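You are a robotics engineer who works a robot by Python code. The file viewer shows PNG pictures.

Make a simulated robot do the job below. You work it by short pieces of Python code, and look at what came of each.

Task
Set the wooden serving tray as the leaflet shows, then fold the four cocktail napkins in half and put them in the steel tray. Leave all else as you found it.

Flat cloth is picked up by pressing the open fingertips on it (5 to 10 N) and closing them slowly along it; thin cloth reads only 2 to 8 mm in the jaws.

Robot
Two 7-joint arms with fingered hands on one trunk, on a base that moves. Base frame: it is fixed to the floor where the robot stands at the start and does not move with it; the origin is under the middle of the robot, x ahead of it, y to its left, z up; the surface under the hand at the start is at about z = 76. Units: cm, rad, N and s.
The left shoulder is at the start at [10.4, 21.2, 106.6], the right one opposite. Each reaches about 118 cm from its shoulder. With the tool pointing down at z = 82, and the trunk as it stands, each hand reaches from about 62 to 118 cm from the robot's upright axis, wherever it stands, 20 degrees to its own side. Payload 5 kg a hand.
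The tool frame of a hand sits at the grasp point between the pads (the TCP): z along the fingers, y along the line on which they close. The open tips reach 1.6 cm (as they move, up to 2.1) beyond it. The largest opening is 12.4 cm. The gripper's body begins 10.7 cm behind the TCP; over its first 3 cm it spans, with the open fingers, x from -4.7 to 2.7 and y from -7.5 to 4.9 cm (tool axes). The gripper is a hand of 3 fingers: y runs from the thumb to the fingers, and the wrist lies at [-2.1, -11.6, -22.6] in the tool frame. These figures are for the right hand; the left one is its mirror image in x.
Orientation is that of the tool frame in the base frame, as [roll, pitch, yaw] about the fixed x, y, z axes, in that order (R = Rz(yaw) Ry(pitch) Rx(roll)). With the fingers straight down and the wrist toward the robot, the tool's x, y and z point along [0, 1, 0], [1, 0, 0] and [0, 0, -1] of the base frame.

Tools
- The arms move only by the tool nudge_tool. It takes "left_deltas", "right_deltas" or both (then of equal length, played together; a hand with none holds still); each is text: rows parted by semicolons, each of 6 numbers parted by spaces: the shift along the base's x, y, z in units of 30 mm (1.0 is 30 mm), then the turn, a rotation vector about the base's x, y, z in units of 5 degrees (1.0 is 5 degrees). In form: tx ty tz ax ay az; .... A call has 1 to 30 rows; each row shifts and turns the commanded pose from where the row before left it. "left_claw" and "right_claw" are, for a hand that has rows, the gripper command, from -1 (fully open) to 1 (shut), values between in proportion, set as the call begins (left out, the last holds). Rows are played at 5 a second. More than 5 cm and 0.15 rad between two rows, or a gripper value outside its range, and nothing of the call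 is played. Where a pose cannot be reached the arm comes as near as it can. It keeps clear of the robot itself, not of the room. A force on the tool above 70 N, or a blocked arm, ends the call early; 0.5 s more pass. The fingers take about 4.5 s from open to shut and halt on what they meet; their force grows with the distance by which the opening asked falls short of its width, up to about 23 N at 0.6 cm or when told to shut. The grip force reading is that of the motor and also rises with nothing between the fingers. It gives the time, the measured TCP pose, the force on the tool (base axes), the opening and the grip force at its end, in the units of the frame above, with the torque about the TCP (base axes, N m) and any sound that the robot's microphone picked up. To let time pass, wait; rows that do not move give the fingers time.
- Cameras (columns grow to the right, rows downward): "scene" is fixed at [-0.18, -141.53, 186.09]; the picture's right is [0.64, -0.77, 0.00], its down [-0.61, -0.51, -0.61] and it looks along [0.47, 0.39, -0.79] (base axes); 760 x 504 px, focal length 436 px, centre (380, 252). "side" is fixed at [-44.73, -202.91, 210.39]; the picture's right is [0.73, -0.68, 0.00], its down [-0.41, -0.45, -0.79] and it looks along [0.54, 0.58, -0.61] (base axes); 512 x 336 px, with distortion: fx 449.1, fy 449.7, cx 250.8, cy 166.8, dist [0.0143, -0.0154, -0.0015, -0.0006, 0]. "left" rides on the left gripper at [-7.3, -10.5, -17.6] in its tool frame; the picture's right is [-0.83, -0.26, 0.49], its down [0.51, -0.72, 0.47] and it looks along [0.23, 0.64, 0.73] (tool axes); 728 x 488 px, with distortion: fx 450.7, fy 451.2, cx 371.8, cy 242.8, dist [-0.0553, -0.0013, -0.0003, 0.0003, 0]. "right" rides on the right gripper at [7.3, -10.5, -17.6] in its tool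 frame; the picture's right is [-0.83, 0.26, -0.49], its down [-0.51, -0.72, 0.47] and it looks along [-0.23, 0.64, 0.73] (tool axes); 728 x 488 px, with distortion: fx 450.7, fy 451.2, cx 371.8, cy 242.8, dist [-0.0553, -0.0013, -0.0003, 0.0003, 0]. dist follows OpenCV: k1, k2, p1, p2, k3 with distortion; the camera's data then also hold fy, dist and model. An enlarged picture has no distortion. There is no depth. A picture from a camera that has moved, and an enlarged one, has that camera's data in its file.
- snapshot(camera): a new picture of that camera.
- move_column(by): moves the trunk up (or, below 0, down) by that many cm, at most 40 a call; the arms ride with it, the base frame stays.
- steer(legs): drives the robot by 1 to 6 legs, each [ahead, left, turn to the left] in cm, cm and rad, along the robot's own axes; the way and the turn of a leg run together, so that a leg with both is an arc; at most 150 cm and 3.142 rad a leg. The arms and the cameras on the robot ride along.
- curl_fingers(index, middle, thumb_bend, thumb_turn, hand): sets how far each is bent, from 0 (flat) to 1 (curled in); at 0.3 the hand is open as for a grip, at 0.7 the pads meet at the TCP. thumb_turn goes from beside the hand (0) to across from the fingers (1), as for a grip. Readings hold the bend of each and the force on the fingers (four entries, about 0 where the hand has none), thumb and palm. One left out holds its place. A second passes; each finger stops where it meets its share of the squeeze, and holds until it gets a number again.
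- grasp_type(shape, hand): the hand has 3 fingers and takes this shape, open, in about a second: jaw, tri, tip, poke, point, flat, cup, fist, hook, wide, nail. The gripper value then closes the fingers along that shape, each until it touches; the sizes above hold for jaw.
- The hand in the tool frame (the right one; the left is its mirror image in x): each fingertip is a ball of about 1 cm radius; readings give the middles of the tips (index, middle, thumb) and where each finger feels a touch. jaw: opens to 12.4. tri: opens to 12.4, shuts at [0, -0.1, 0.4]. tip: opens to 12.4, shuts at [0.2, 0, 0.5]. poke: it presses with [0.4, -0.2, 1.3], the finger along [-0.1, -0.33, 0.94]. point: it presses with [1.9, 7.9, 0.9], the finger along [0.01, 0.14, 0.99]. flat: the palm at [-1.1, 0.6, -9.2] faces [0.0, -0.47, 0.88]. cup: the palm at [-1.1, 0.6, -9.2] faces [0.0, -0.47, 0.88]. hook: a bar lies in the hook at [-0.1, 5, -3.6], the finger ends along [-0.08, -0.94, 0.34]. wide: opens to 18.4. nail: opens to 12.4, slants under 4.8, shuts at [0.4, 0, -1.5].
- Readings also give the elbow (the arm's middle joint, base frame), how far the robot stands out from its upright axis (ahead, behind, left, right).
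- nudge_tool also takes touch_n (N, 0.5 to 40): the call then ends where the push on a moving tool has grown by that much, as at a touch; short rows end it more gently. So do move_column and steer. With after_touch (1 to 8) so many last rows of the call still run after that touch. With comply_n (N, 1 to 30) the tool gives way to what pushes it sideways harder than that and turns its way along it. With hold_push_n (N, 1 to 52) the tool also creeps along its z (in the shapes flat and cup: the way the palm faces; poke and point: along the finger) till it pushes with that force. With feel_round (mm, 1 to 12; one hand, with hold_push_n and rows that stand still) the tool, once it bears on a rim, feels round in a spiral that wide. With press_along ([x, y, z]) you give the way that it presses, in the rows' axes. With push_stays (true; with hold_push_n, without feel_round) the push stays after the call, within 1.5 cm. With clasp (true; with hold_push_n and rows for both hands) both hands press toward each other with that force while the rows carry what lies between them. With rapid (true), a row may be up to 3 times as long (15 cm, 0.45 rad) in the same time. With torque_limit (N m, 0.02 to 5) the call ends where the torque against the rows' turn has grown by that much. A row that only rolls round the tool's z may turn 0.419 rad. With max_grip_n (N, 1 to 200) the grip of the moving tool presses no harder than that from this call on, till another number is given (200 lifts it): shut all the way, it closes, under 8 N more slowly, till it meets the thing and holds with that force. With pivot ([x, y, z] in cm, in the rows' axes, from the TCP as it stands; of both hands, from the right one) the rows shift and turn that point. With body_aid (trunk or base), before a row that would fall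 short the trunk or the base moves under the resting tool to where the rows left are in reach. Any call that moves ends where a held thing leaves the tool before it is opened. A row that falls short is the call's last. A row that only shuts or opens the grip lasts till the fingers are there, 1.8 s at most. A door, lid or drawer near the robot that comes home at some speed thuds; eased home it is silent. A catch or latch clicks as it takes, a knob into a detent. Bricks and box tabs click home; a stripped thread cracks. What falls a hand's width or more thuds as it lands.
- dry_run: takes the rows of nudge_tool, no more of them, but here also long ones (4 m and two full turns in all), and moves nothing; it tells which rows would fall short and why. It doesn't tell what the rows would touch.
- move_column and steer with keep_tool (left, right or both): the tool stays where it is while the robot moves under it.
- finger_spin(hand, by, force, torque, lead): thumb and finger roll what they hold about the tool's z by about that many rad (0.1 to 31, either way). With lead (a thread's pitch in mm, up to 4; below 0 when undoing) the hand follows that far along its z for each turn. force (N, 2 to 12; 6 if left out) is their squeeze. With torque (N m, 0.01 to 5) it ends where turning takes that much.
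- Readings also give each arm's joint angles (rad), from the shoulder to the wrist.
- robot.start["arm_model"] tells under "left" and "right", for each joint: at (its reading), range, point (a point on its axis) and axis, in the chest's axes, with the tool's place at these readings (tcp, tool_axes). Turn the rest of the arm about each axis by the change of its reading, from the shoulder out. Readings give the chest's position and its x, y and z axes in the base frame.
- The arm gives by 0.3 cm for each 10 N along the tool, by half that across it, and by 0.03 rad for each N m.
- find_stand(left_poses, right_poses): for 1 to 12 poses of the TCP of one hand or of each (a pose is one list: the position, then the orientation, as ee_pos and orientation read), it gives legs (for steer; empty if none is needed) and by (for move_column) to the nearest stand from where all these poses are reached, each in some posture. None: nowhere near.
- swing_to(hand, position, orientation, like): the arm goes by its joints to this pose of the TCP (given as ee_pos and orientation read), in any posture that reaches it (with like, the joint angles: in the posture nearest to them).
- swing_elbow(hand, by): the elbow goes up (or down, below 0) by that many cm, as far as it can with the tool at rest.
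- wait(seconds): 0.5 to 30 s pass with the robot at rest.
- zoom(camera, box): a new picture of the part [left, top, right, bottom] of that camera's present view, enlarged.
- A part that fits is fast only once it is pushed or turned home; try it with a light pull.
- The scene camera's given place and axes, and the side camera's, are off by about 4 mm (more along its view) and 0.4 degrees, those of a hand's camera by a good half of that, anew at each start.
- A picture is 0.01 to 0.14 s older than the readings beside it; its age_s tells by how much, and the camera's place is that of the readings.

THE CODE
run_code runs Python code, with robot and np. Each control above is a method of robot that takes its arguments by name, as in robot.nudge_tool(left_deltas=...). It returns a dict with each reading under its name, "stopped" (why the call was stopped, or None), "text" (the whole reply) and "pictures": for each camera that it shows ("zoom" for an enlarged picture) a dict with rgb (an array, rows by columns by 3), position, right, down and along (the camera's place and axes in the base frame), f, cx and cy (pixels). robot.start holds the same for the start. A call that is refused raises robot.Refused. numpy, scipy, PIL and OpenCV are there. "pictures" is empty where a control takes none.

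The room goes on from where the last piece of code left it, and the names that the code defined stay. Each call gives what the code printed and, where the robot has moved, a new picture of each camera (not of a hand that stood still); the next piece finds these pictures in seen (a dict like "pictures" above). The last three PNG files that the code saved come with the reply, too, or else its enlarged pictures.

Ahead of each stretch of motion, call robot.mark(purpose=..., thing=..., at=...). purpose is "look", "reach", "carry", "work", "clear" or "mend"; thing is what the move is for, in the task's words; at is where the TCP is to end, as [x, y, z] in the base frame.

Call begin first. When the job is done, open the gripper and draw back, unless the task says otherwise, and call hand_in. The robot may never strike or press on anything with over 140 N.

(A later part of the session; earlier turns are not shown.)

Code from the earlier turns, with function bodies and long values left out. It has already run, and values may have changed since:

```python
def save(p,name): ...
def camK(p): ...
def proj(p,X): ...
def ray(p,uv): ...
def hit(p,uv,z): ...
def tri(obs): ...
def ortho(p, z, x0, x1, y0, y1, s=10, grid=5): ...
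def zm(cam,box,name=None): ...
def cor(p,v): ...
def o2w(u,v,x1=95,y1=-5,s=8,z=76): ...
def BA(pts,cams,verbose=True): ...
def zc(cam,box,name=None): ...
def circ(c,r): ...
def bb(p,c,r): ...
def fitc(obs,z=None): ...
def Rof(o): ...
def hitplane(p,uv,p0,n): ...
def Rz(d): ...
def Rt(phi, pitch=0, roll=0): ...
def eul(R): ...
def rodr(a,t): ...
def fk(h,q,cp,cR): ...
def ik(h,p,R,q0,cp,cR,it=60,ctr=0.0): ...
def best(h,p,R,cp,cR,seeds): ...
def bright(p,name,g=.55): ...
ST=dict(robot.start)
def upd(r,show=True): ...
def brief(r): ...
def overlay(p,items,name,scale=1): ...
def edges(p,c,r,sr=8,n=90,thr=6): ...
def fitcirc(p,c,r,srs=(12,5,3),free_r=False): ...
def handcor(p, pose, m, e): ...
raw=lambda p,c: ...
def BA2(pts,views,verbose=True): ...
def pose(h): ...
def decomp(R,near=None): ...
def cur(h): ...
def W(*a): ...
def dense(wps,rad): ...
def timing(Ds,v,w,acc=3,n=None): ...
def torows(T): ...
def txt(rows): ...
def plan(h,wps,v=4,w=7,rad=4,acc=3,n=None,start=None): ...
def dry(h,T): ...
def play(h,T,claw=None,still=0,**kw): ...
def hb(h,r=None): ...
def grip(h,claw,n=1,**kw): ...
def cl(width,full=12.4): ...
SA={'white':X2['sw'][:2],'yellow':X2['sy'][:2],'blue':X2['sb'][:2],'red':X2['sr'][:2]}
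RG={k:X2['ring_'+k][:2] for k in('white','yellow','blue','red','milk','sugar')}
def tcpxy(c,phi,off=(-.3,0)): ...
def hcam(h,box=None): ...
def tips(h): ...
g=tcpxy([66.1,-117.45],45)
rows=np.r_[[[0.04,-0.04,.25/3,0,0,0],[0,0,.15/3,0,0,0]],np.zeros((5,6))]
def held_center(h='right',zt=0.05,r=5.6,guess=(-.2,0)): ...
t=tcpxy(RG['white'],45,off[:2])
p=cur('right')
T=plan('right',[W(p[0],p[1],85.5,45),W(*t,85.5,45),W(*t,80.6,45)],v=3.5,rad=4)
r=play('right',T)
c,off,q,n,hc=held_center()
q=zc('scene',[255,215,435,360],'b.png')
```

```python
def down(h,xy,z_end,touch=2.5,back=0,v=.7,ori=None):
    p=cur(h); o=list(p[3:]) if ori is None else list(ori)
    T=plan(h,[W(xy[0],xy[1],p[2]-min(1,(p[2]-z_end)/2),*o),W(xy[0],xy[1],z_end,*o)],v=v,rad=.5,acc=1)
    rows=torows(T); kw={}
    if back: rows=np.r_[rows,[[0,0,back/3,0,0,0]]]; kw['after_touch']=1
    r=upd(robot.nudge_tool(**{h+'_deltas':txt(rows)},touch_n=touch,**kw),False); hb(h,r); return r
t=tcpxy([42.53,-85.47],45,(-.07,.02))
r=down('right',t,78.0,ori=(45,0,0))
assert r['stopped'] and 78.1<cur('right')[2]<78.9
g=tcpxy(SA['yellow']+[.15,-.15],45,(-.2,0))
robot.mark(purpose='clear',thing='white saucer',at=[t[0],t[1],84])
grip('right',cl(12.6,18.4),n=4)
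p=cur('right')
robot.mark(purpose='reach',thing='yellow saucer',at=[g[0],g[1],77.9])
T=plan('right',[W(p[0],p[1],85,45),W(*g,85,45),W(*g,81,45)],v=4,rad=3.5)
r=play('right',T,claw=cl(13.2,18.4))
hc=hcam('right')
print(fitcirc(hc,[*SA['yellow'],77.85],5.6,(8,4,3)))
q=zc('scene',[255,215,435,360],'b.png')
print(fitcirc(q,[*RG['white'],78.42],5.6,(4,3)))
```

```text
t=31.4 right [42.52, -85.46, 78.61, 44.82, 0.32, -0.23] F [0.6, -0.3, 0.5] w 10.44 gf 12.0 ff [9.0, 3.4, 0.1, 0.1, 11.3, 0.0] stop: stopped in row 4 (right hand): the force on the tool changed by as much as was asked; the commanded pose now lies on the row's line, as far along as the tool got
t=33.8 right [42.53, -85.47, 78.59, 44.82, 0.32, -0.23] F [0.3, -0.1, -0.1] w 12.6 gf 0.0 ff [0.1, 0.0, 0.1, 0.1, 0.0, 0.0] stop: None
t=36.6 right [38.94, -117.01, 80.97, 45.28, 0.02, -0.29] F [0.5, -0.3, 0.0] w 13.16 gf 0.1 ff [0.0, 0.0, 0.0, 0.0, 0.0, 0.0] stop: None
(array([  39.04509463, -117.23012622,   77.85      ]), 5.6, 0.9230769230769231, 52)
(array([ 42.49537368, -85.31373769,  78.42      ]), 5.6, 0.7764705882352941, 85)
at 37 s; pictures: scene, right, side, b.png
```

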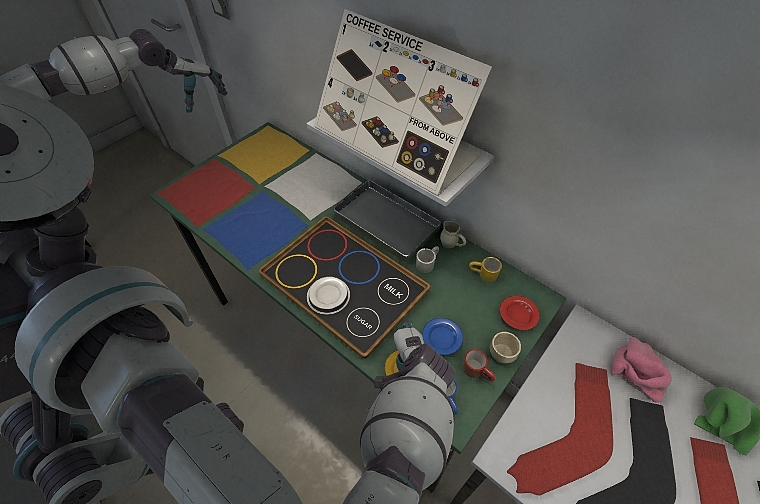

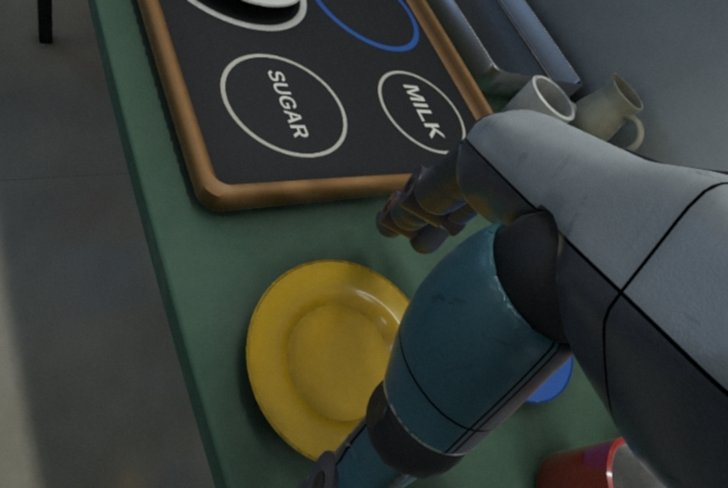

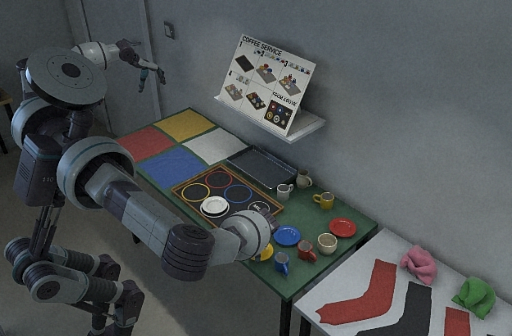

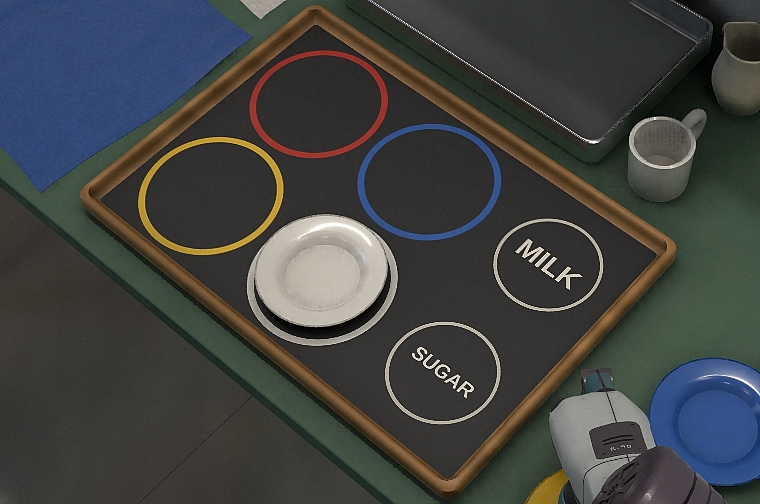

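```python
def take_saucer(c,phi):
    g=tcpxy(c,phi,(-.15,0))
    r=down('right',g,77.95,touch=3,back=0,v=.9,ori=(phi,0,0))
    if r['stopped']:
        assert cur('right')[2]<78.4
        upd(robot.nudge_tool(right_deltas=txt([[0,0,.4/3,0,0,0]]+[[0]*6]*5),right_claw=1,max_grip_n=12),False); hb('right')
    else: grip('right',1,n=6,max_grip_n=12)
    print(ST['right_touch'])
    assert 10<ST['right_width']<11 and min(ST['right_finger forces'][:2])>1
def carry_saucer(k,phi,z=85):
    c,off,q,n,hc=held_center(); print('in hand',off,q,n)
    t=tcpxy(RG[k]+[.05,-.12],phi,off[:2]); p=cur('right')
    robot.mark(purpose='carry',thing=k+' saucer',at=[t[0],t[1],78.6])
    T=plan('right',[W(p[0],p[1],z,p[3]),W(*t,z,phi),W(*t,80.6,phi)],v=3.5,rad=4)
    r=play('right',T)
    c,off,q,n,hc=held_center(); print('held',c.round(2),off,q,n)
    rc=fitcirc(hc,[*RG[k],76.92],6.4,(5,3)); print('ring',rc)
    overlay(hc,[circ(c,5.6),circ(rc[0],6.4)],'a.png',1)
    return off,rc[0]
take_saucer([39.05,-117.23],45)
off,rc=carry_saucer('yellow',43)
```

```text
t=38.1 right [38.94, -117.14, 77.93, 44.82, -0.02, 0.29] F [0.6, -0.1, 0.2] w 13.16 gf 0.0 ff [0.0, 0.0, 0.0, 0.0, 0.0, 0.0] stop: None
t=40.7 right [38.88, -117.12, 77.98, 44.82, -0.09, 0.29] F [0.1, 0.0, 1.0] w 11.04 gf 11.8 ff [5.5, 2.9, 0.1, 0.0, 9.0, 0.0] stop: None
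[[0.68, 5.36, -0.01], [-1.41, 5.4, -0.08], [-0.13, -5.53, 0.23]]
Traceback (most recent call last):
  File "code26", line 21, in <module>
    take_saucer([39.05,-117.23],45)
    ~~~~~~~~~~~^^^^^^^^^^^^^^^^^^^^
  File "code26", line 10, in take_saucer
    assert 10<ST['right_width']<11 and min(ST['right_finger forces'][:2])>1
           ^^^^^^^^^^^^^^^^^^^^^^^^^^^^^^^^^^^^^^^^^^^^^^^^^^^^^^^^^^^^^^^^
AssertionError
at 41 s; pictures: scene, right, side
```

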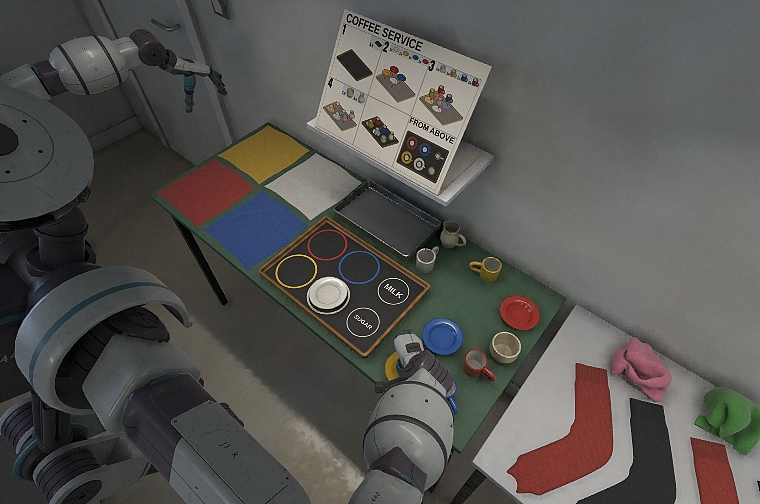

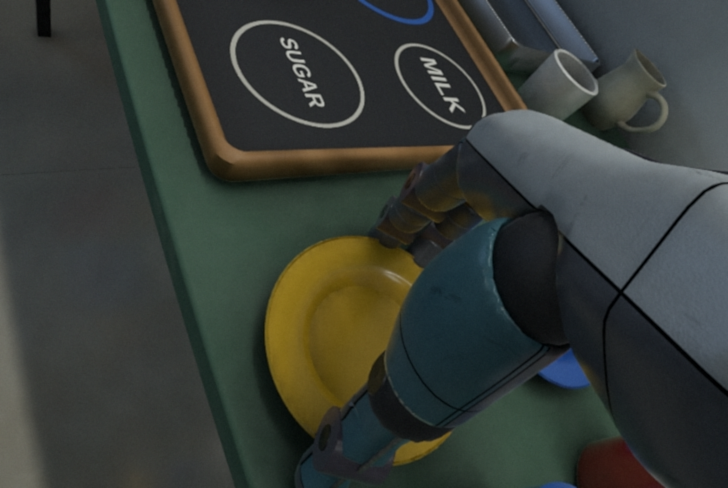

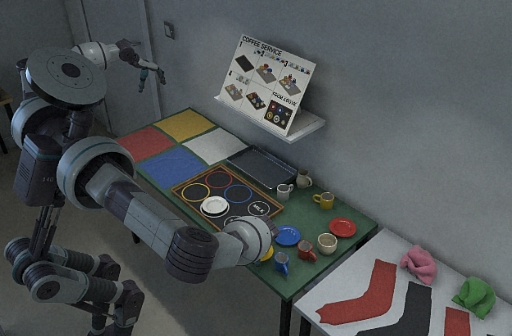

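```python
off,rc=carry_saucer('yellow',43)
```

```text
in hand [-0.21 -0.2   0.05] 0.8913043478260869 46
t=44.8 right [42.71, -71.31, 80.53, 43.1, 0.26, -0.23] F [0.3, 0.1, -0.9] w 11.0 gf 11.9 ff [5.2, 2.6, 0.0, 0.1, 7.5, 0.1] stop: None
held [ 42.59 -71.72  80.48] [-0.22 -0.37  0.05] 0.8666666666666667 45
ring (array([ 42.64897833, -71.6390405 ,  76.92      ]), 6.4, 0.9069767441860465, 43)
at 45 s; pictures: scene, right, side, a.png
```

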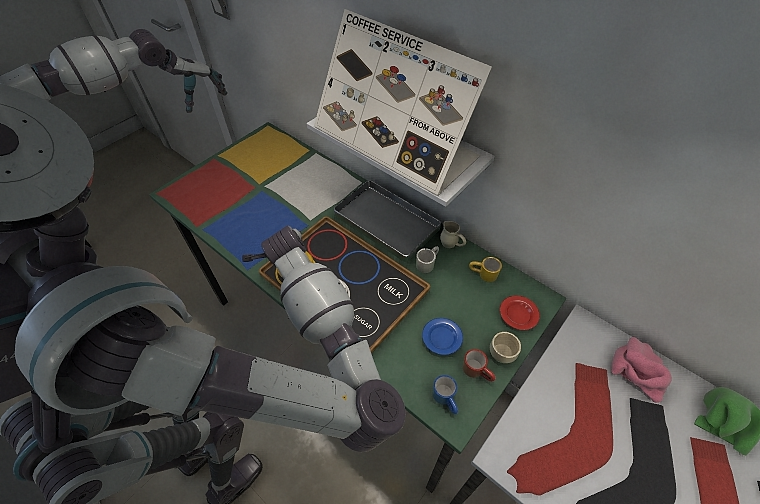

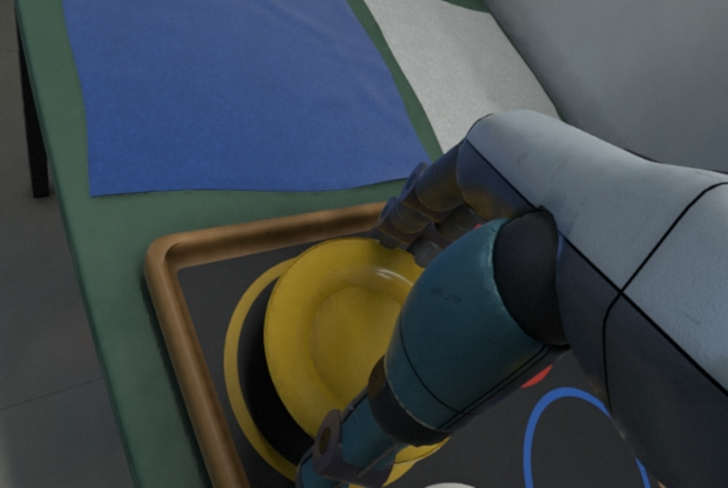

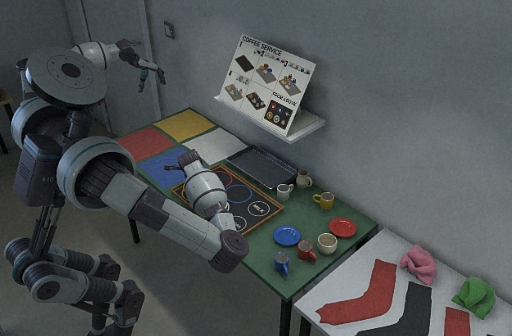

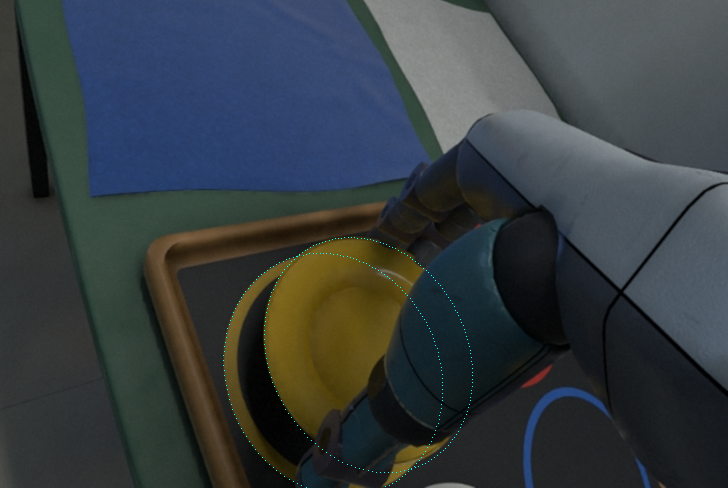

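```python
def set_saucer(k,off,rc,phi,wopen=12.3):
    t=tcpxy(rc,phi,off[:2])
    r=down('right',t,78.0,ori=(phi,0,0))
    assert r['stopped'] and 78.1<cur('right')[2]<79.0
    robot.mark(purpose='clear',thing=k+' saucer',at=[t[0],t[1],84])
    grip('right',cl(wopen,18.4),n=1)
def to_saucer(k,phi):
    g=tcpxy(SA[k]+[.15,-.2],phi,(-.15,0)); p=cur('right')
    robot.mark(purpose='reach',thing=k+' saucer',at=[g[0],g[1],77.9])
    T=plan('right',[W(p[0],p[1],85.5,p[3]),W(*g,85.5,phi),W(*g,81,phi)],v=4,rad=3.5)
    print(dry('right',T)[:80])
    r=play('right',T,claw=cl(12.9,18.4))
    hc=hcam('right'); f=fitcirc(hc,[*SA[k],77.85],5.6,(8,4,3)); print(f)
    overlay(hc,[circ(f[0],5.6)],'a.png',1)
    return f[0]
set_saucer('yellow',off,rc,43)
c=to_saucer('blue',45)
q=zc('scene',[255,215,435,360],'b.png')
print(fitcirc(q,[*RG['yellow'],78.42],5.6,(4,3)),RG['yellow'])
```

```text
t=46.4 right [42.73, -71.29, 78.65, 43.1, -0.32, 0.4] F [0.2, -0.1, -0.1] w 10.96 gf 12.4 ff [4.8, 3.0, 0.0, 0.1, 7.4, 0.0] stop: stopped in row 4 (right hand): the force on the tool changed by as much as was asked; the commanded pose now lies on the row's line, as far along as the tool got
t=48.0 right [42.72, -71.29, 78.57, 42.98, -0.21, 0.29] F [0.4, 0.0, 0.3] w 11.56 gf 0.1 ff [0.0, 0.1, 0.0, 0.0, 0.1, 0.0] stop: None
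every row is in reach
right fingertips at the last pose, as now bent (base frame
t=52.0 right [52.82, -119.11, 81.04, 44.82, 0.02, -0.23] F [0.2, -0.1, 0.0] w 12.88 gf 0.1 ff [0.0, 0.1, 0.1, 0.0, 0.0, 0.0] stop: None
(array([  52.85346026, -119.21702194,   77.85      ]), 5.6, 0.7407407407407407, 54)
(array([ 42.66256   , -71.45332127,  78.42      ]), 5.6, 0.7441860465116279, 86) [ 42.55292646 -71.48692606]
at 52 s; pictures: scene, right, side, a.png, b.png
```

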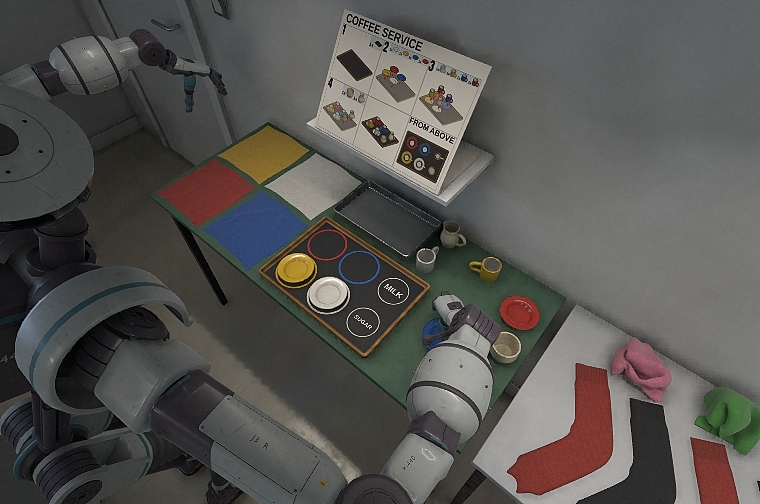

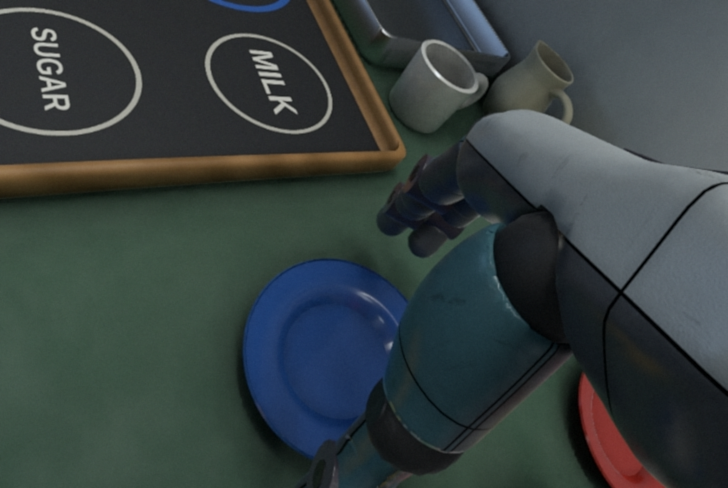

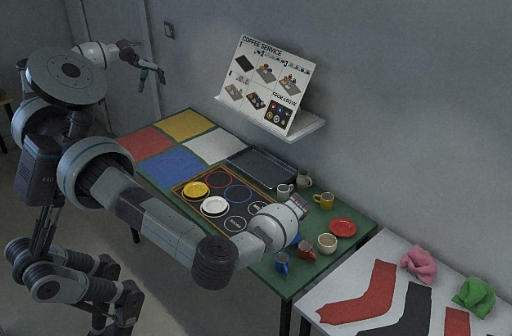

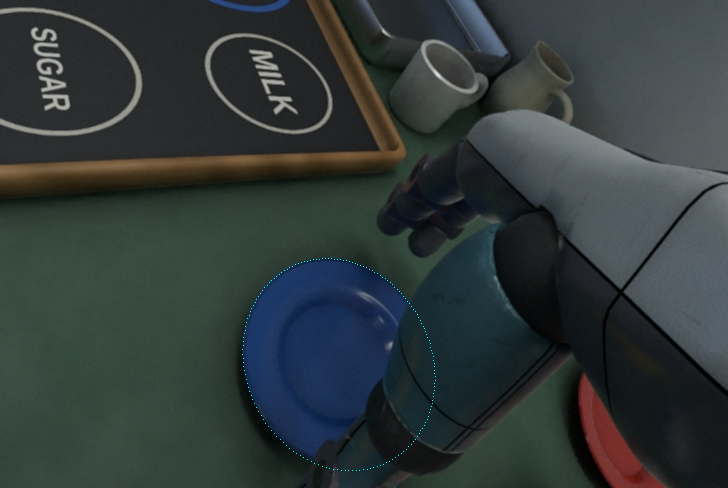

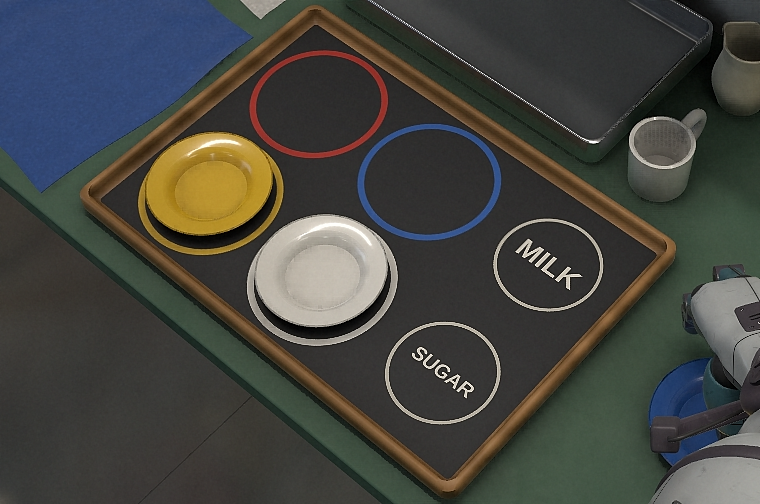

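```python
def take_saucer(c,phi):
    g=tcpxy(c,phi,(-.15,0))
    r=down('right',g,77.95,touch=3,back=0,v=.9,ori=(phi,0,0))
    if r['stopped']:
        assert cur('right')[2]<78.4
        upd(robot.nudge_tool(right_deltas=txt([[0,0,.3/3,0,0,0]]+[[0]*6]*5),right_claw=1,max_grip_n=12),False); hb('right')
    else: grip('right',1,n=5,max_grip_n=12)
    print(ST['right_touch'])
    assert 10<ST['right_width']<11.4 and min(ST['right_finger forces'][:2])>1
take_saucer(c,45)
off,rc=carry_saucer('blue',55)
```

```text
t=53.7 right [52.68, -119.11, 77.89, 45.22, -0.03, 0.23] F [0.0, -0.2, 0.0] w 12.88 gf 0.1 ff [0.1, 0.0, 0.1, 0.0, 0.1, 0.1] stop: None
t=56.0 right [52.67, -119.11, 77.89, 45.22, -0.03, 0.23] F [-0.1, 0.0, 0.0] w 10.08 gf 12.3 ff [8.3, 3.4, 0.1, 0.0, 11.8, 0.0] stop: None
[[0.74, 5.4, -0.21], [-1.43, 5.51, -0.12], [-0.21, -5.54, 0.16]]
in hand [-0.31 -0.2   0.05] 0.9111111111111111 45
t=59.4 right [56.06, -85.22, 80.63, 55.19, -0.02, -0.11] F [0.2, -0.2, -1.6] w 10.36 gf 12.1 ff [8.7, 3.5, 0.0, 0.1, 11.6, 0.1] stop: None
held [ 56.14 -85.49  80.58] [-0.22 -0.18  0.05] 0.9459459459459459 37
ring (array([ 56.15371935, -85.58668823,  76.92      ]), 6.4, 0.9166666666666666, 36)
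at 59 s; pictures: scene, right, side, a.png
```

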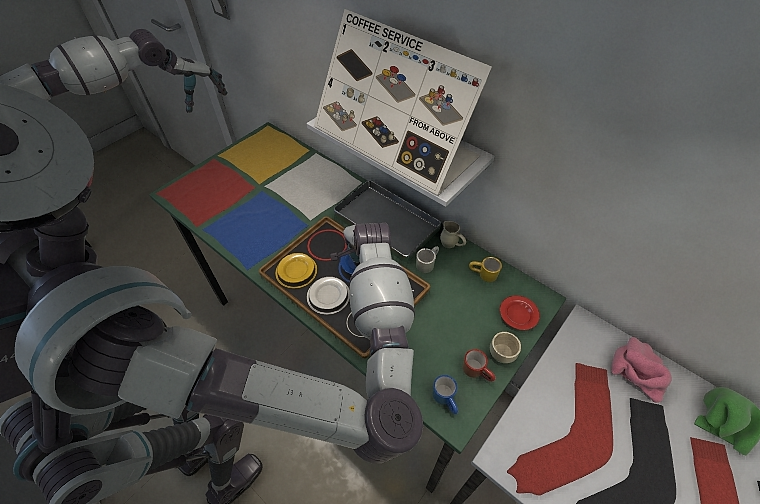

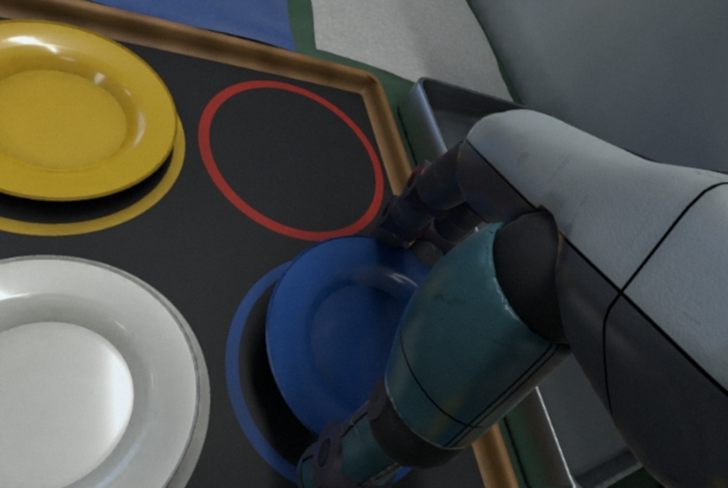

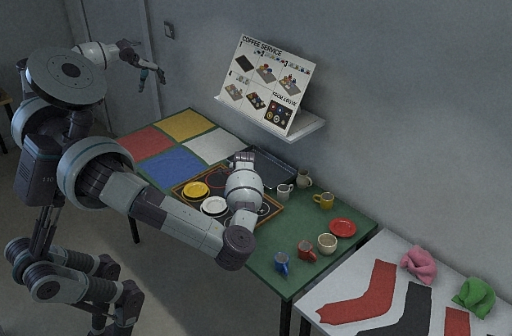

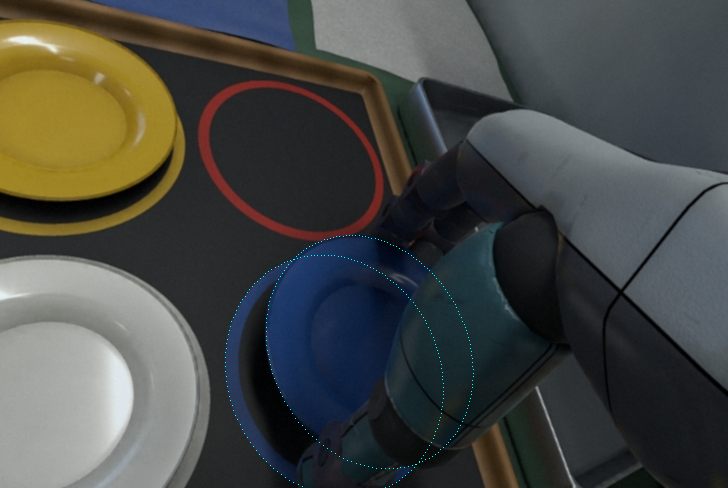

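```python
def handsph(h,w=12.4):
    a=w/2+1; k=(w/12.4)
    s=[([.85,a,.45],1),([-1.6,a,.5],1),([0,-a,.3],1),([0,-(a-.5+1.6*(1-k)),-2.6],1.5),([0,-(6.3-2*(1-k)),-7],1.9),([0,-5.5,-11],2.4),
       ([.8,a-.9+1.5*(1-k),-1.8],1.3),([-1.7,a+.5+1.2*(1-k),-1.6],1.3),([.8,5.2-1.5*(1-k),-4.8],1.4),([-1.8,7.7-1.8*(1-k),-5.4],1.4),
       ([.8,2,-8.3],2),([-2,3.4,-10.5],2),([-1,-1,-12.5],3.3),([-1.5,-4.5,-14.5],3.6),([-2.1,-7,-17],4.2),([7.3,-11,-18.3],2.2),([-4.6,-11.6,-22.6],6),([.4,-11.6,-22.6],6)]
    P=np.array([x for x,_ in s],float); 
    if h=='left': P[:,0]*=-1
    return P,np.array([r for _,r in s])
BOX={'shelf':([65.2,-106.9,110.2],[88,-58.4,112.2]),'leaflet':([65.5,-104.8,112],[88,-60,146]),'wall':([87.0,-300,0],[100,100,250])}
def boxd(P,b): 
    d=np.maximum(np.maximum(np.array(b[0])-P,P-np.array(b[1])),0); return np.linalg.norm(d,axis=-1)
def chest(): return np.array(ST['chest position']),np.array(ST['chest axes']).T
def clear(h,T,w=12.4,q0=None,arm=True,cyl={},ch=None):
    Ps,rs=handsph(h,w); res={}; q=np.array(ST[h+'_joint angles']) if q0 is None else q0; c_,R_=ch or chest(); mm=9; emax=0
    for i,t in enumerate(T):
        R=Rt(*t[3:6]); P=t[:3]+Ps@R.T; r=rs
        if arm:
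            q,e,mg,J=ik(h,t[:3],R,q,c_,R_,it=12,ctr=.05); mm=min(mm,mg); emax=max(emax,e)
            f=np.array([.15,.3,.45,.6,.8,1.]); P=np.r_[P,J[5]+(J[3]-J[5])*f[:,None]]; r=np.r_[rs,[5,7.5,8.5,7.5,5.5,7]]
        for k,b in BOX.items():
            d=boxd(P,b)-r; j=d.argmin()
            if d[j]<res.get(k,(99,))[0]: res[k]=(round(float(d[j]),1),i,int(j))
        for k,(cx,cy,cr,cz) in cyl.items():
            d=np.hypot(np.maximum(np.hypot(P[:,0]-cx,P[:,1]-cy)-cr,0),np.maximum(P[:,2]-cz,0))-r; j=d.argmin()
            if d[j]<res.get(k,(99,))[0]: res[k]=(round(float(d[j]),1),i,int(j))
    res={k:v for k,v in res.items() if v[0]<6}
    if arm: res['jmargin']=round(float(mm),2); res['ikerr']=round(float(emax),3)
    clear.q=q
    return res
def set_saucer(k,off,rc,phi,wopen=12.2):
    t=tcpxy(rc,phi,off[:2])
    r=down('right',t,78.0,ori=(phi,0,0))
    assert r['stopped'] and 78.1<cur('right')[2]<79.0
    robot.mark(purpose='clear',thing=k+' saucer',at=[t[0],t[1],84])
    grip('right',cl(wopen,18.4),n=3)
set_saucer('blue',off,rc,55)
g=tcpxy(SA['red']+[.2,-.3],45,(-.15,0)); p=cur('right')
T=plan('right',[W(p[0],p[1],85.5,p[3]),W(60,-108,85.5,50),W(*g,85.5,45),W(*g,81,45)],v=4,rad=[3.5,12,3.5])
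cc=clear('right',T); print(cc); d=dry('right',T); print(d[:100])
assert d.startswith('every') and cc.get('shelf',(9,))[0]>1.5
robot.mark(purpose='reach',thing='red saucer',at=[g[0],g[1],77.9])
r=play('right',T,claw=cl(12.9,18.4))
hc=hcam('right'); f=fitcirc(hc,[*SA['red'],77.85],5.6,(8,4,3)); print(f); c=f[0]
overlay(hc,[circ(f[0],5.6)],'a.png',1)
q=zc('scene',[255,215,435,360],'b.png')
print(fitcirc(q,[*RG['blue'],78.42],5.6,(4,3)),RG['blue'])
```

```text
t=61.1 right [56.09, -85.35, 78.66, 54.67, 0.09, -0.06] F [0.3, 0.0, 0.1] w 10.36 gf 12.3 ff [8.6, 4.1, 0.0, 0.0, 11.7, 0.1] stop: stopped in row 4 (right hand): the force on the tool changed by as much as was asked; the commanded pose now lies on the row's line, as far along as the tool got
t=62.9 right [56.1, -85.34, 78.65, 54.67, 0.09, -0.06] F [0.3, 0.2, -0.1] w 12.44 gf 0.0 ff [0.0, 0.0, 0.0, 0.1, 0.1, 0.0] stop: None
{'shelf': (5.0, 5, 16), 'jmargin': 0.56, 'ikerr': 0.0}
every row is in reach
right fingertips at the last pose, as now bent (base frame): [[77.1, -126.1, 8
t=66.7 right [72.69, -131.68, 81.08, 45.22, 0.02, 0.11] F [0.6, -0.2, -0.2] w 12.84 gf 0.0 ff [0.0, 0.0, 0.0, 0.0, 0.1, 0.1] stop: None
(array([  72.9626629 , -131.85947618,   77.85      ]), 5.6, 1.0, 53)
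(array([ 56.14905591, -85.28159848,  78.42      ]), 5.6, 0.5747126436781609, 87) [ 56.05349138 -85.46440318]
at 67 s; pictures: scene, right, side, a.png, b.png
```

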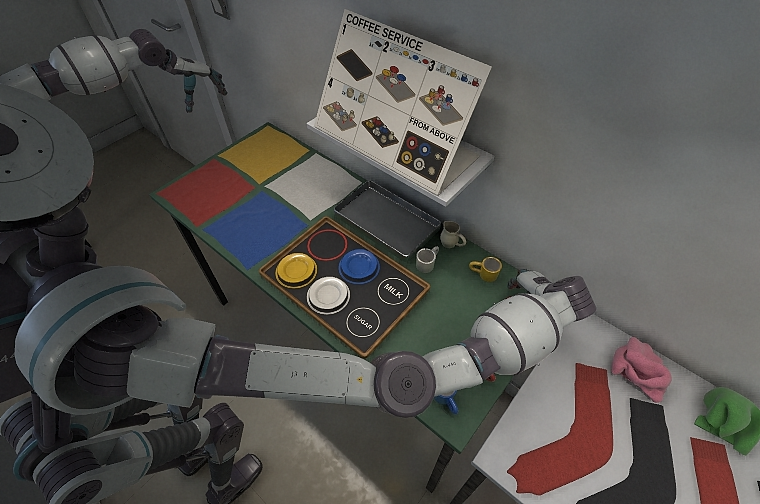

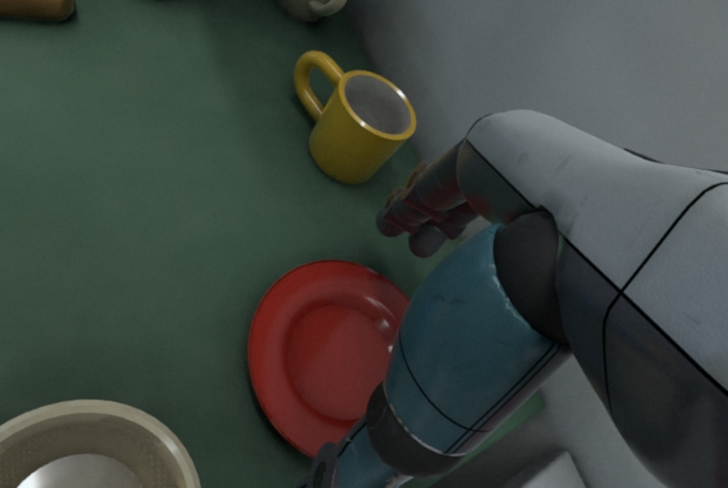

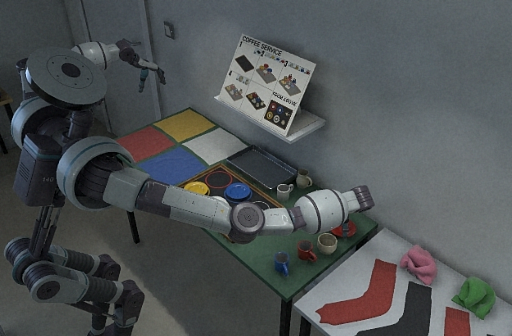

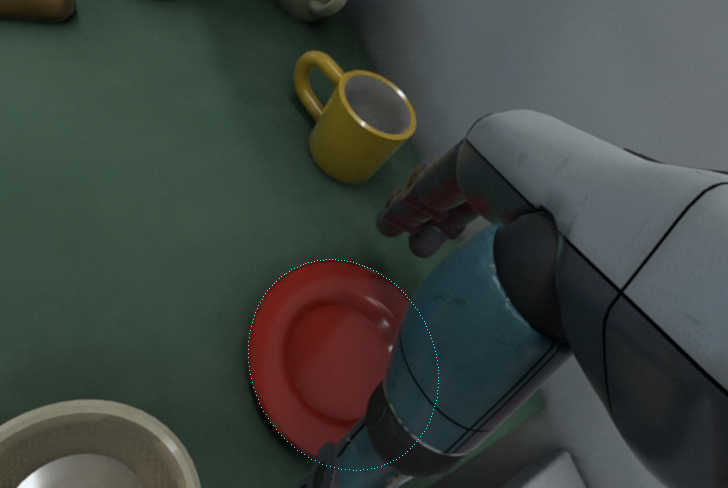

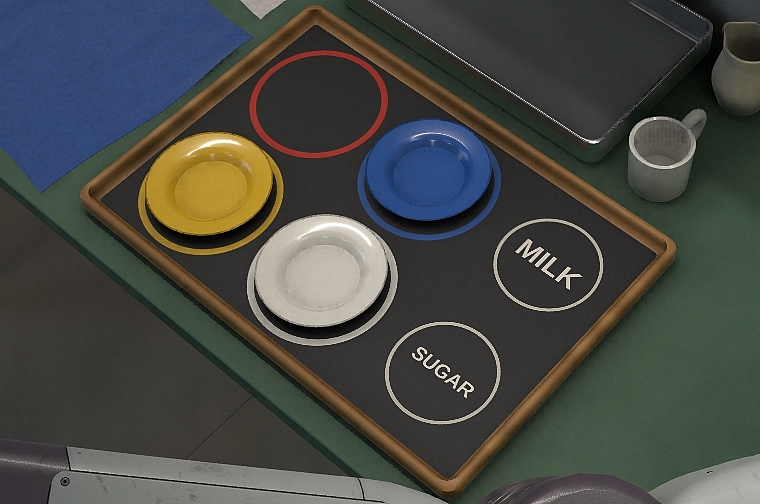

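```python
take_saucer(c,45)
c,off,q,n,hc=held_center(); print('in hand',off,q,n)
t=tcpxy(RG['red']+[.03,-.17],49,off[:2]); p=cur('right')
T=plan('right',[W(p[0],p[1],85.5,45),W(59,-108,85.5,47),W(*t,85,49),W(*t,80.6,49)],v=3.7,rad=[4,12,4])
cc=clear('right',T); print(cc); d=dry('right',T); print(d[:60])
assert d.startswith('every') and cc.get('shelf',(9,))[0]>1.5
robot.mark(purpose='carry',thing='red saucer',at=[t[0],t[1],78.6])
r=play('right',T)
c,off,q,n,hc=held_center(); print('held',c.round(2),off,q,n)
rc=fitcirc(hc,[*RG['red'],76.92],6.4,(5,3)); print('ring',rc); rc=rc[0]
overlay(hc,[circ(c,5.6),circ(rc,6.4)],'a.png',1)
q=zc('scene',[295,205,400,275],'b.png')
```

```text
t=68.4 right [72.9, -131.81, 77.85, 45.1, -0.09, -0.0] F [0.4, -0.4, -0.1] w 12.84 gf 0.1 ff [0.0, 0.0, 0.0, 0.0, 0.0, 0.0] stop: None
t=70.8 right [72.9, -131.78, 77.94, 45.22, -0.09, 0.0] F [-0.1, -0.8, 1.9] w 10.92 gf 11.8 ff [5.9, 4.5, 0.1, 0.0, 10.2, 0.0] stop: None
[[0.81, 5.5, -0.04], [-1.32, 5.64, 0.56], [0.11, -5.5, 0.1]]
in hand [-0.07 -0.15  0.05] 0.9795918367346939 49
{'shelf': (5.9, 14, 16), 'jmargin': 0.52, 'ikerr': 0.0}
every row is in reach
right fingertips at the last pose, as 
t=75.7 right [56.22, -71.69, 80.52, 48.83, 0.32, 0.23] F [0.3, -0.2, -0.9] w 10.88 gf 11.5 ff [6.4, 3.0, 0.1, 0.1, 9.8, 0.0] stop: None
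held [ 56.09 -71.94  80.47] [-0.07 -0.28  0.05] 0.7954545454545454 44
ring (array([ 56.26850104, -71.75675594,  76.92      ]), 6.4, 0.9473684210526315, 38)
at 76 s; pictures: scene, right, side, a.png, b.png
```

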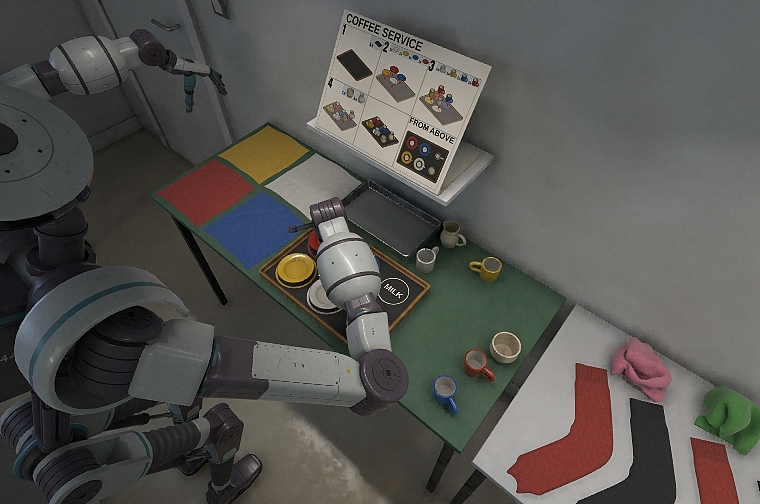

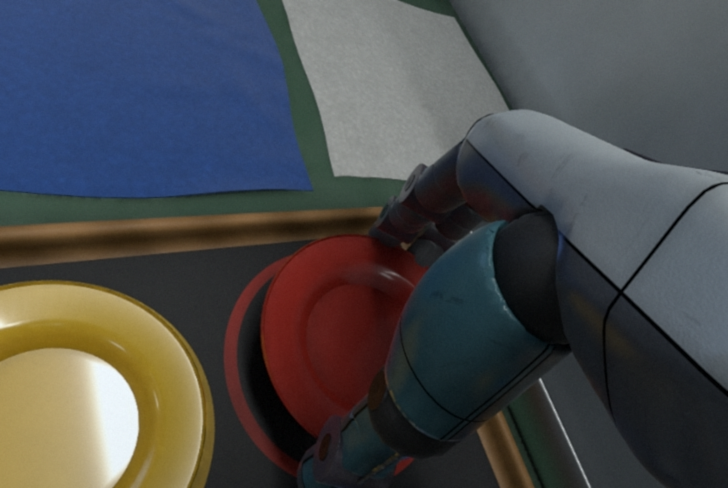

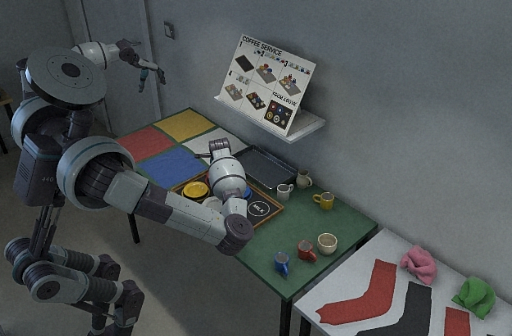

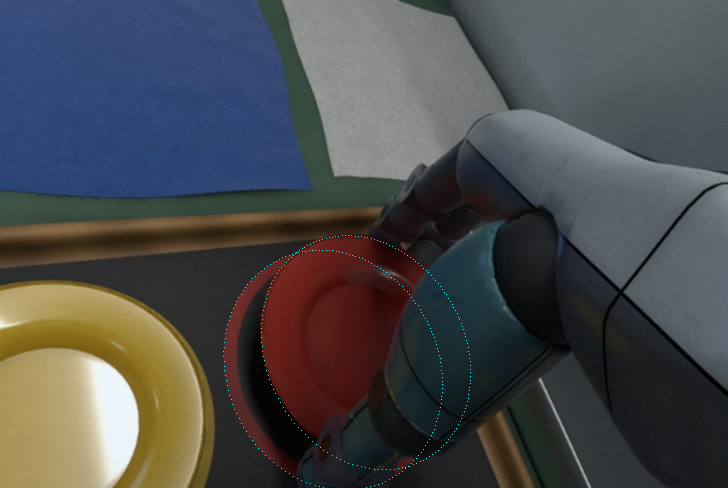

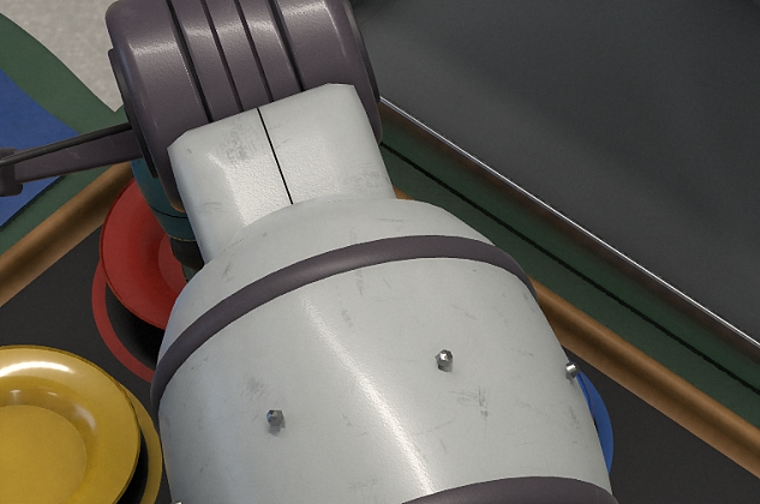

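```python
set_saucer('red',off,rc-[.1,.05,0],49,wopen=11.8)
print(tips('right').round(1))
E1=zc('scene',[395,205,490,285]); E2=zc('side',[255,160,330,210])
def rrect(x0,x1,y0,y1,z,r=1.5):
    o=[]
    for cx,cy,a in((x1-r,y1-r,0),(x0+r,y1-r,90),(x0+r,y0+r,180),(x1-r,y0+r,270)):
        t=np.radians(np.linspace(a,a+90,10)); o+=list(np.c_[cx+r*np.cos(t),cy+r*np.sin(t),np.full(10,z)])
    o.append(o[0]); o=np.array(o); return np.concatenate([np.linspace(a,b,max(2,int(np.linalg.norm(b-a)*16))) for a,b in zip(o[:-1],o[1:])])
STEEL=(66.2,85.0,-96.0,-64.2,79.8)
overlay(E1,[rrect(*STEEL),circ([69.38,-100.78,81.82],2.9)],'a.png'); overlay(E2,[rrect(*STEEL),circ([69.38,-100.78,81.82],2.9)],'b.png')
CYL={'jug':(82,-101.2,3.2,84.2),'ycup':(79.2,-117.7,2.9,81.8),'sugar':(59.5,-133.9,4,81.6),'rcup':(50.8,-130.1,2.9,81.8),'bcup':(40.1,-128.1,2.9,81.8)}
cw=np.array([69.38,-100.78]); p=cur('right')
for ph,pi in((90,10),(100,10),(90,5),(80,8)):
    T=plan('right',[W(p[0],p[1],85,p[3]),W(58,-101,85.5,ph-10,pi+8),W(*cw,85,ph,pi+8),W(*cw,80.7,ph,pi),W(cw[0]-1,cw[1]-2,84.3,ph,pi),W(58,-102,84.5,ph-25,pi),W(42.5,-85.4,84.5,ph-92,pi),W(42.5,-85.4,81.7,ph-92,pi)],rad=2)
    print(ph,pi,clear('right',T,w=7.5,cyl=CYL)); print('  ',dry('right',T)[:300])
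```

```text
t=77.3 right [56.31, -71.57, 78.6, 48.83, -0.21, -0.34] F [0.6, 0.1, -0.3] w 10.56 gf 11.9 ff [6.7, 3.6, 0.1, 0.0, 9.4, 0.0] stop: stopped in row 4 (right hand): the force on the tool changed by as much as was asked; the commanded pose now lies on the row's line, as far along as the tool got
t=79.2 right [56.26, -71.6, 78.61, 48.83, -0.32, -0.34] F [0.3, 0.2, 0.4] w 11.52 gf 0.0 ff [0.5, 0.0, 0.0, 0.0, 0.0, 0.1] stop: None
[[ 59.8 -66.2  78. ]
 [ 62.  -67.4  78.1]
 [ 51.7 -76.8  78.3]]
90 10 {'shelf': (4.7, 8, 16), 'jmargin': 0.02, 'ikerr': 0.019}
   every row is in reach
right fingertips at the last pose, as now bent (base frame): [[49.0, -84.8, 82.2], [49.4, -87.2, 82.4], [35.8, -85.2, 80.2]]
100 10 {'shelf': (3.0, 8, 16), 'leaflet': (4.6, 7, 16), 'wall': (4.2, 13, 16), 'jmargin': 0.02, 'ikerr': 0.006}
   every row is in reach
right fingertips at the last pose, as now bent (base frame): [[48.8, -83.7, 82.2], [49.6, -86.0, 82.4], [35.9, -86.3, 80.2]]
90 5 {'shelf': (3.5, 8, 16), 'leaflet': (5.2, 7, 16), 'jmargin': 0.03, 'ikerr': 0.0}
   every row is in reach
right fingertips at the last pose, as now bent (base frame): [[49.0, -84.8, 81.7], [49.4, -87.2, 81.8], [35.7, -85.2, 80.8]]
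80 8 {'shelf': (5.5, 15, 17), 'jmargin': 0.02, 'ikerr': 0.004}
   every row is in reach
right fingertips at the last pose, as now bent (base frame): [[49.0, -85.9, 82.0], [49.0, -88.4, 82.2], [35.9, -84.0, 80.5]]
at 79 s; pictures: scene, right, side, a.png, b.png
```

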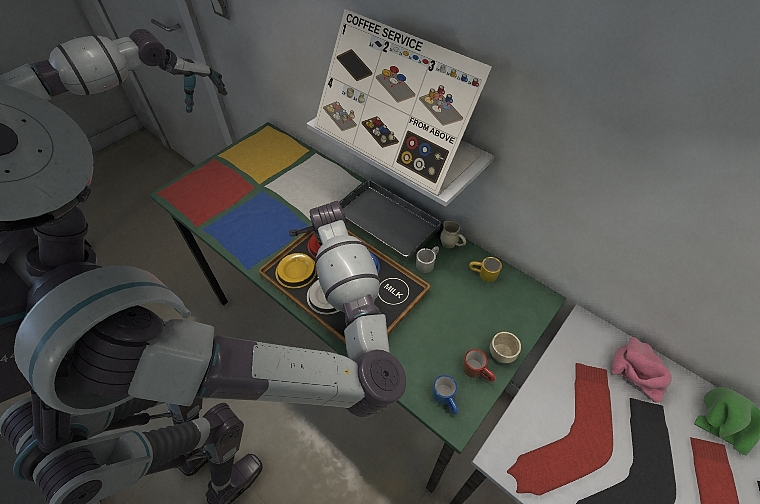

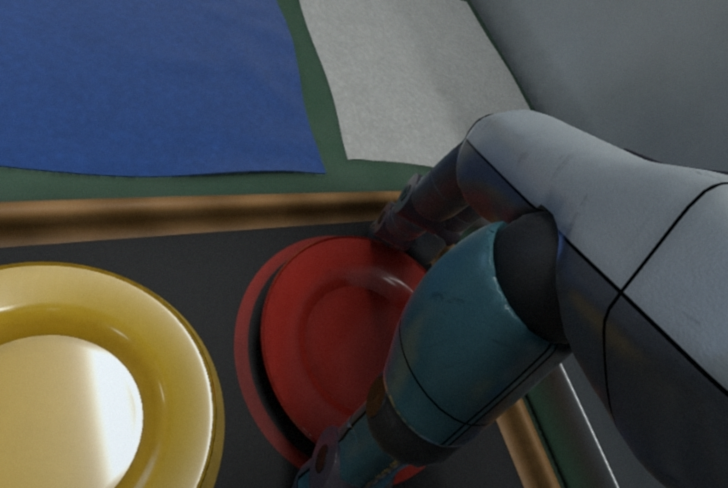

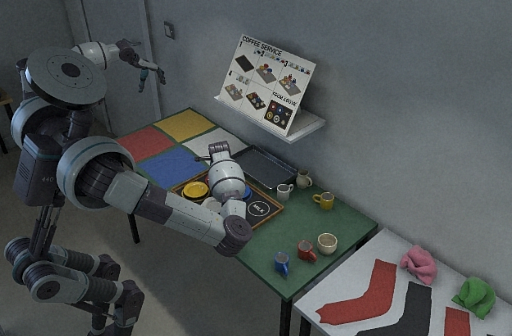

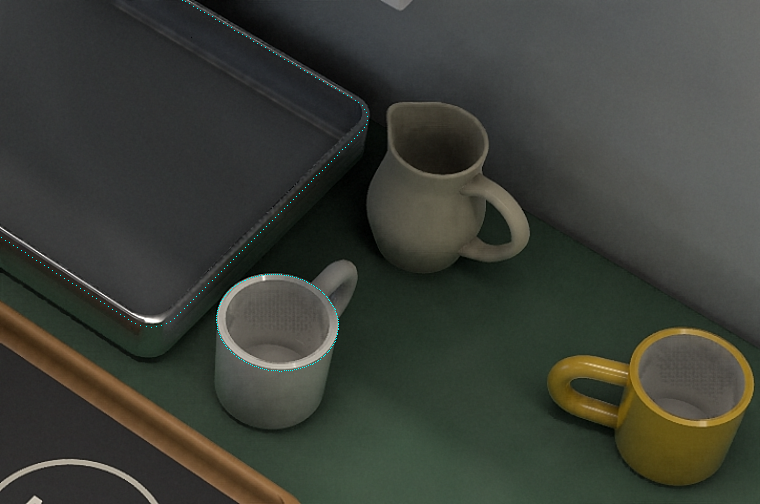

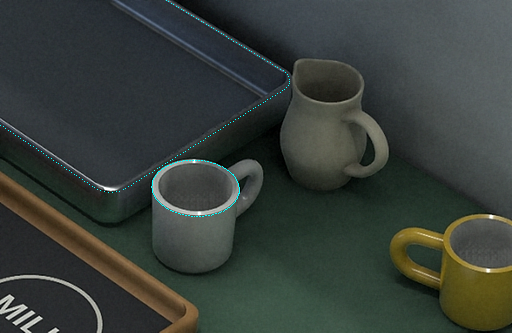

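```python
p=cur('right')
robot.mark(purpose='clear',thing='red saucer',at=[p[0],p[1],82.5])
r=play('right',plan('right',[W(p[0],p[1],82.5,p[3])],v=2,acc=2),claw=cl(12.2,18.4))
g=tcpxy(cw+[.15,-.25],90,(-.3,0))
T=plan('right',[W(56.5,-76,85,55,3),W(60,-98,85.5,80,14),W(*g,85,90,14),W(*g,83.8,90,11)],v=3.7,rad=[3,8,1.5])
cc=clear('right',T,w=7.5,cyl=CYL); print(cc); d=dry('right',T); print(d[:200])
assert d.startswith('every') and cc.get('shelf',(9,))[0]>1.5
robot.mark(purpose='reach',thing='white cup',at=[g[0],g[1],81.1])
r=play('right',T,claw=cl(7.2,18.4)); print(ST['right_fingertips'],tips('right').round(2))
hc=hcam('right',[220,130,560,400]); f=fitcirc(hc,[*cw,81.82],2.9,(12,6,4)); print(f)
overlay(hc,[circ(f[0],2.9),rrect(*STEEL)]+list(tips('right')),'a.png',1)
q=zc('scene',[255,215,435,360],'b.png')
SP={}
for k in('white','yellow','blue','red'):
    f_=fitcirc(q,[*RG[k],78.5],5.6,(4,3)); SP[k]=f_[0][:2]; print(k,f_,RG[k])
```

```text
t=80.5 right [56.24, -71.56, 82.51, 48.77, -0.21, 0.17] F [0.7, 0.0, -0.4] w 11.72 gf 0.1 ff [0.1, 0.0, 0.0, 0.0, 0.0, 0.1] stop: None
{'shelf': (2.0, 7, 16), 'leaflet': (4.0, 6, 16), 'jmargin': 0.51, 'ikerr': 0.0}
every row is in reach
right fingertips at the last pose, as now bent (base frame): [[68.5, -94.2, 84.6], [70.9, -94.0, 84.7], [69.3, -108.0, 82.1]]
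t=83.5 right [69.24, -101.12, 83.88, 90.0, 11.38, -0.18] F [-0.3, -0.2, 0.1] w 7.28 gf 0.0 ff [0.0, 0.0, 0.0, 0.0, 0.1, 0.0] stop: None
[[0.87, 4.63, 0.58], [-1.62, 4.58, 0.54], [-0.02, -4.78, 0.43]] [[  68.37  -96.47   84.22]
 [  70.86  -96.52   84.26]
 [  69.26 -105.72   82.52]]
(array([  69.69424512, -101.07226794,   81.82      ]), 2.9, 0.9482758620689655, 58)
white (array([ 42.46132985, -85.35464944,  78.5       ]), 5.6, 0.7764705882352941, 85) [ 42.43931029 -85.35948295]
yellow (array([ 42.62333363, -71.50000176,  78.5       ]), 5.6, 0.7159090909090909, 88) [ 42.55292646 -71.48692606]
blue (array([ 56.13405851, -85.36306591,  78.5       ]), 5.6, 0.5465116279069767, 86) [ 56.05349138 -85.46440318]
red (array([ 55.95853445, -71.7196279 ,  78.5       ]), 5.6, 0.6705882352941176, 85) [ 56.16686875 -71.72744198]
at 83 s; pictures: scene, right, side, a.png, b.png
```

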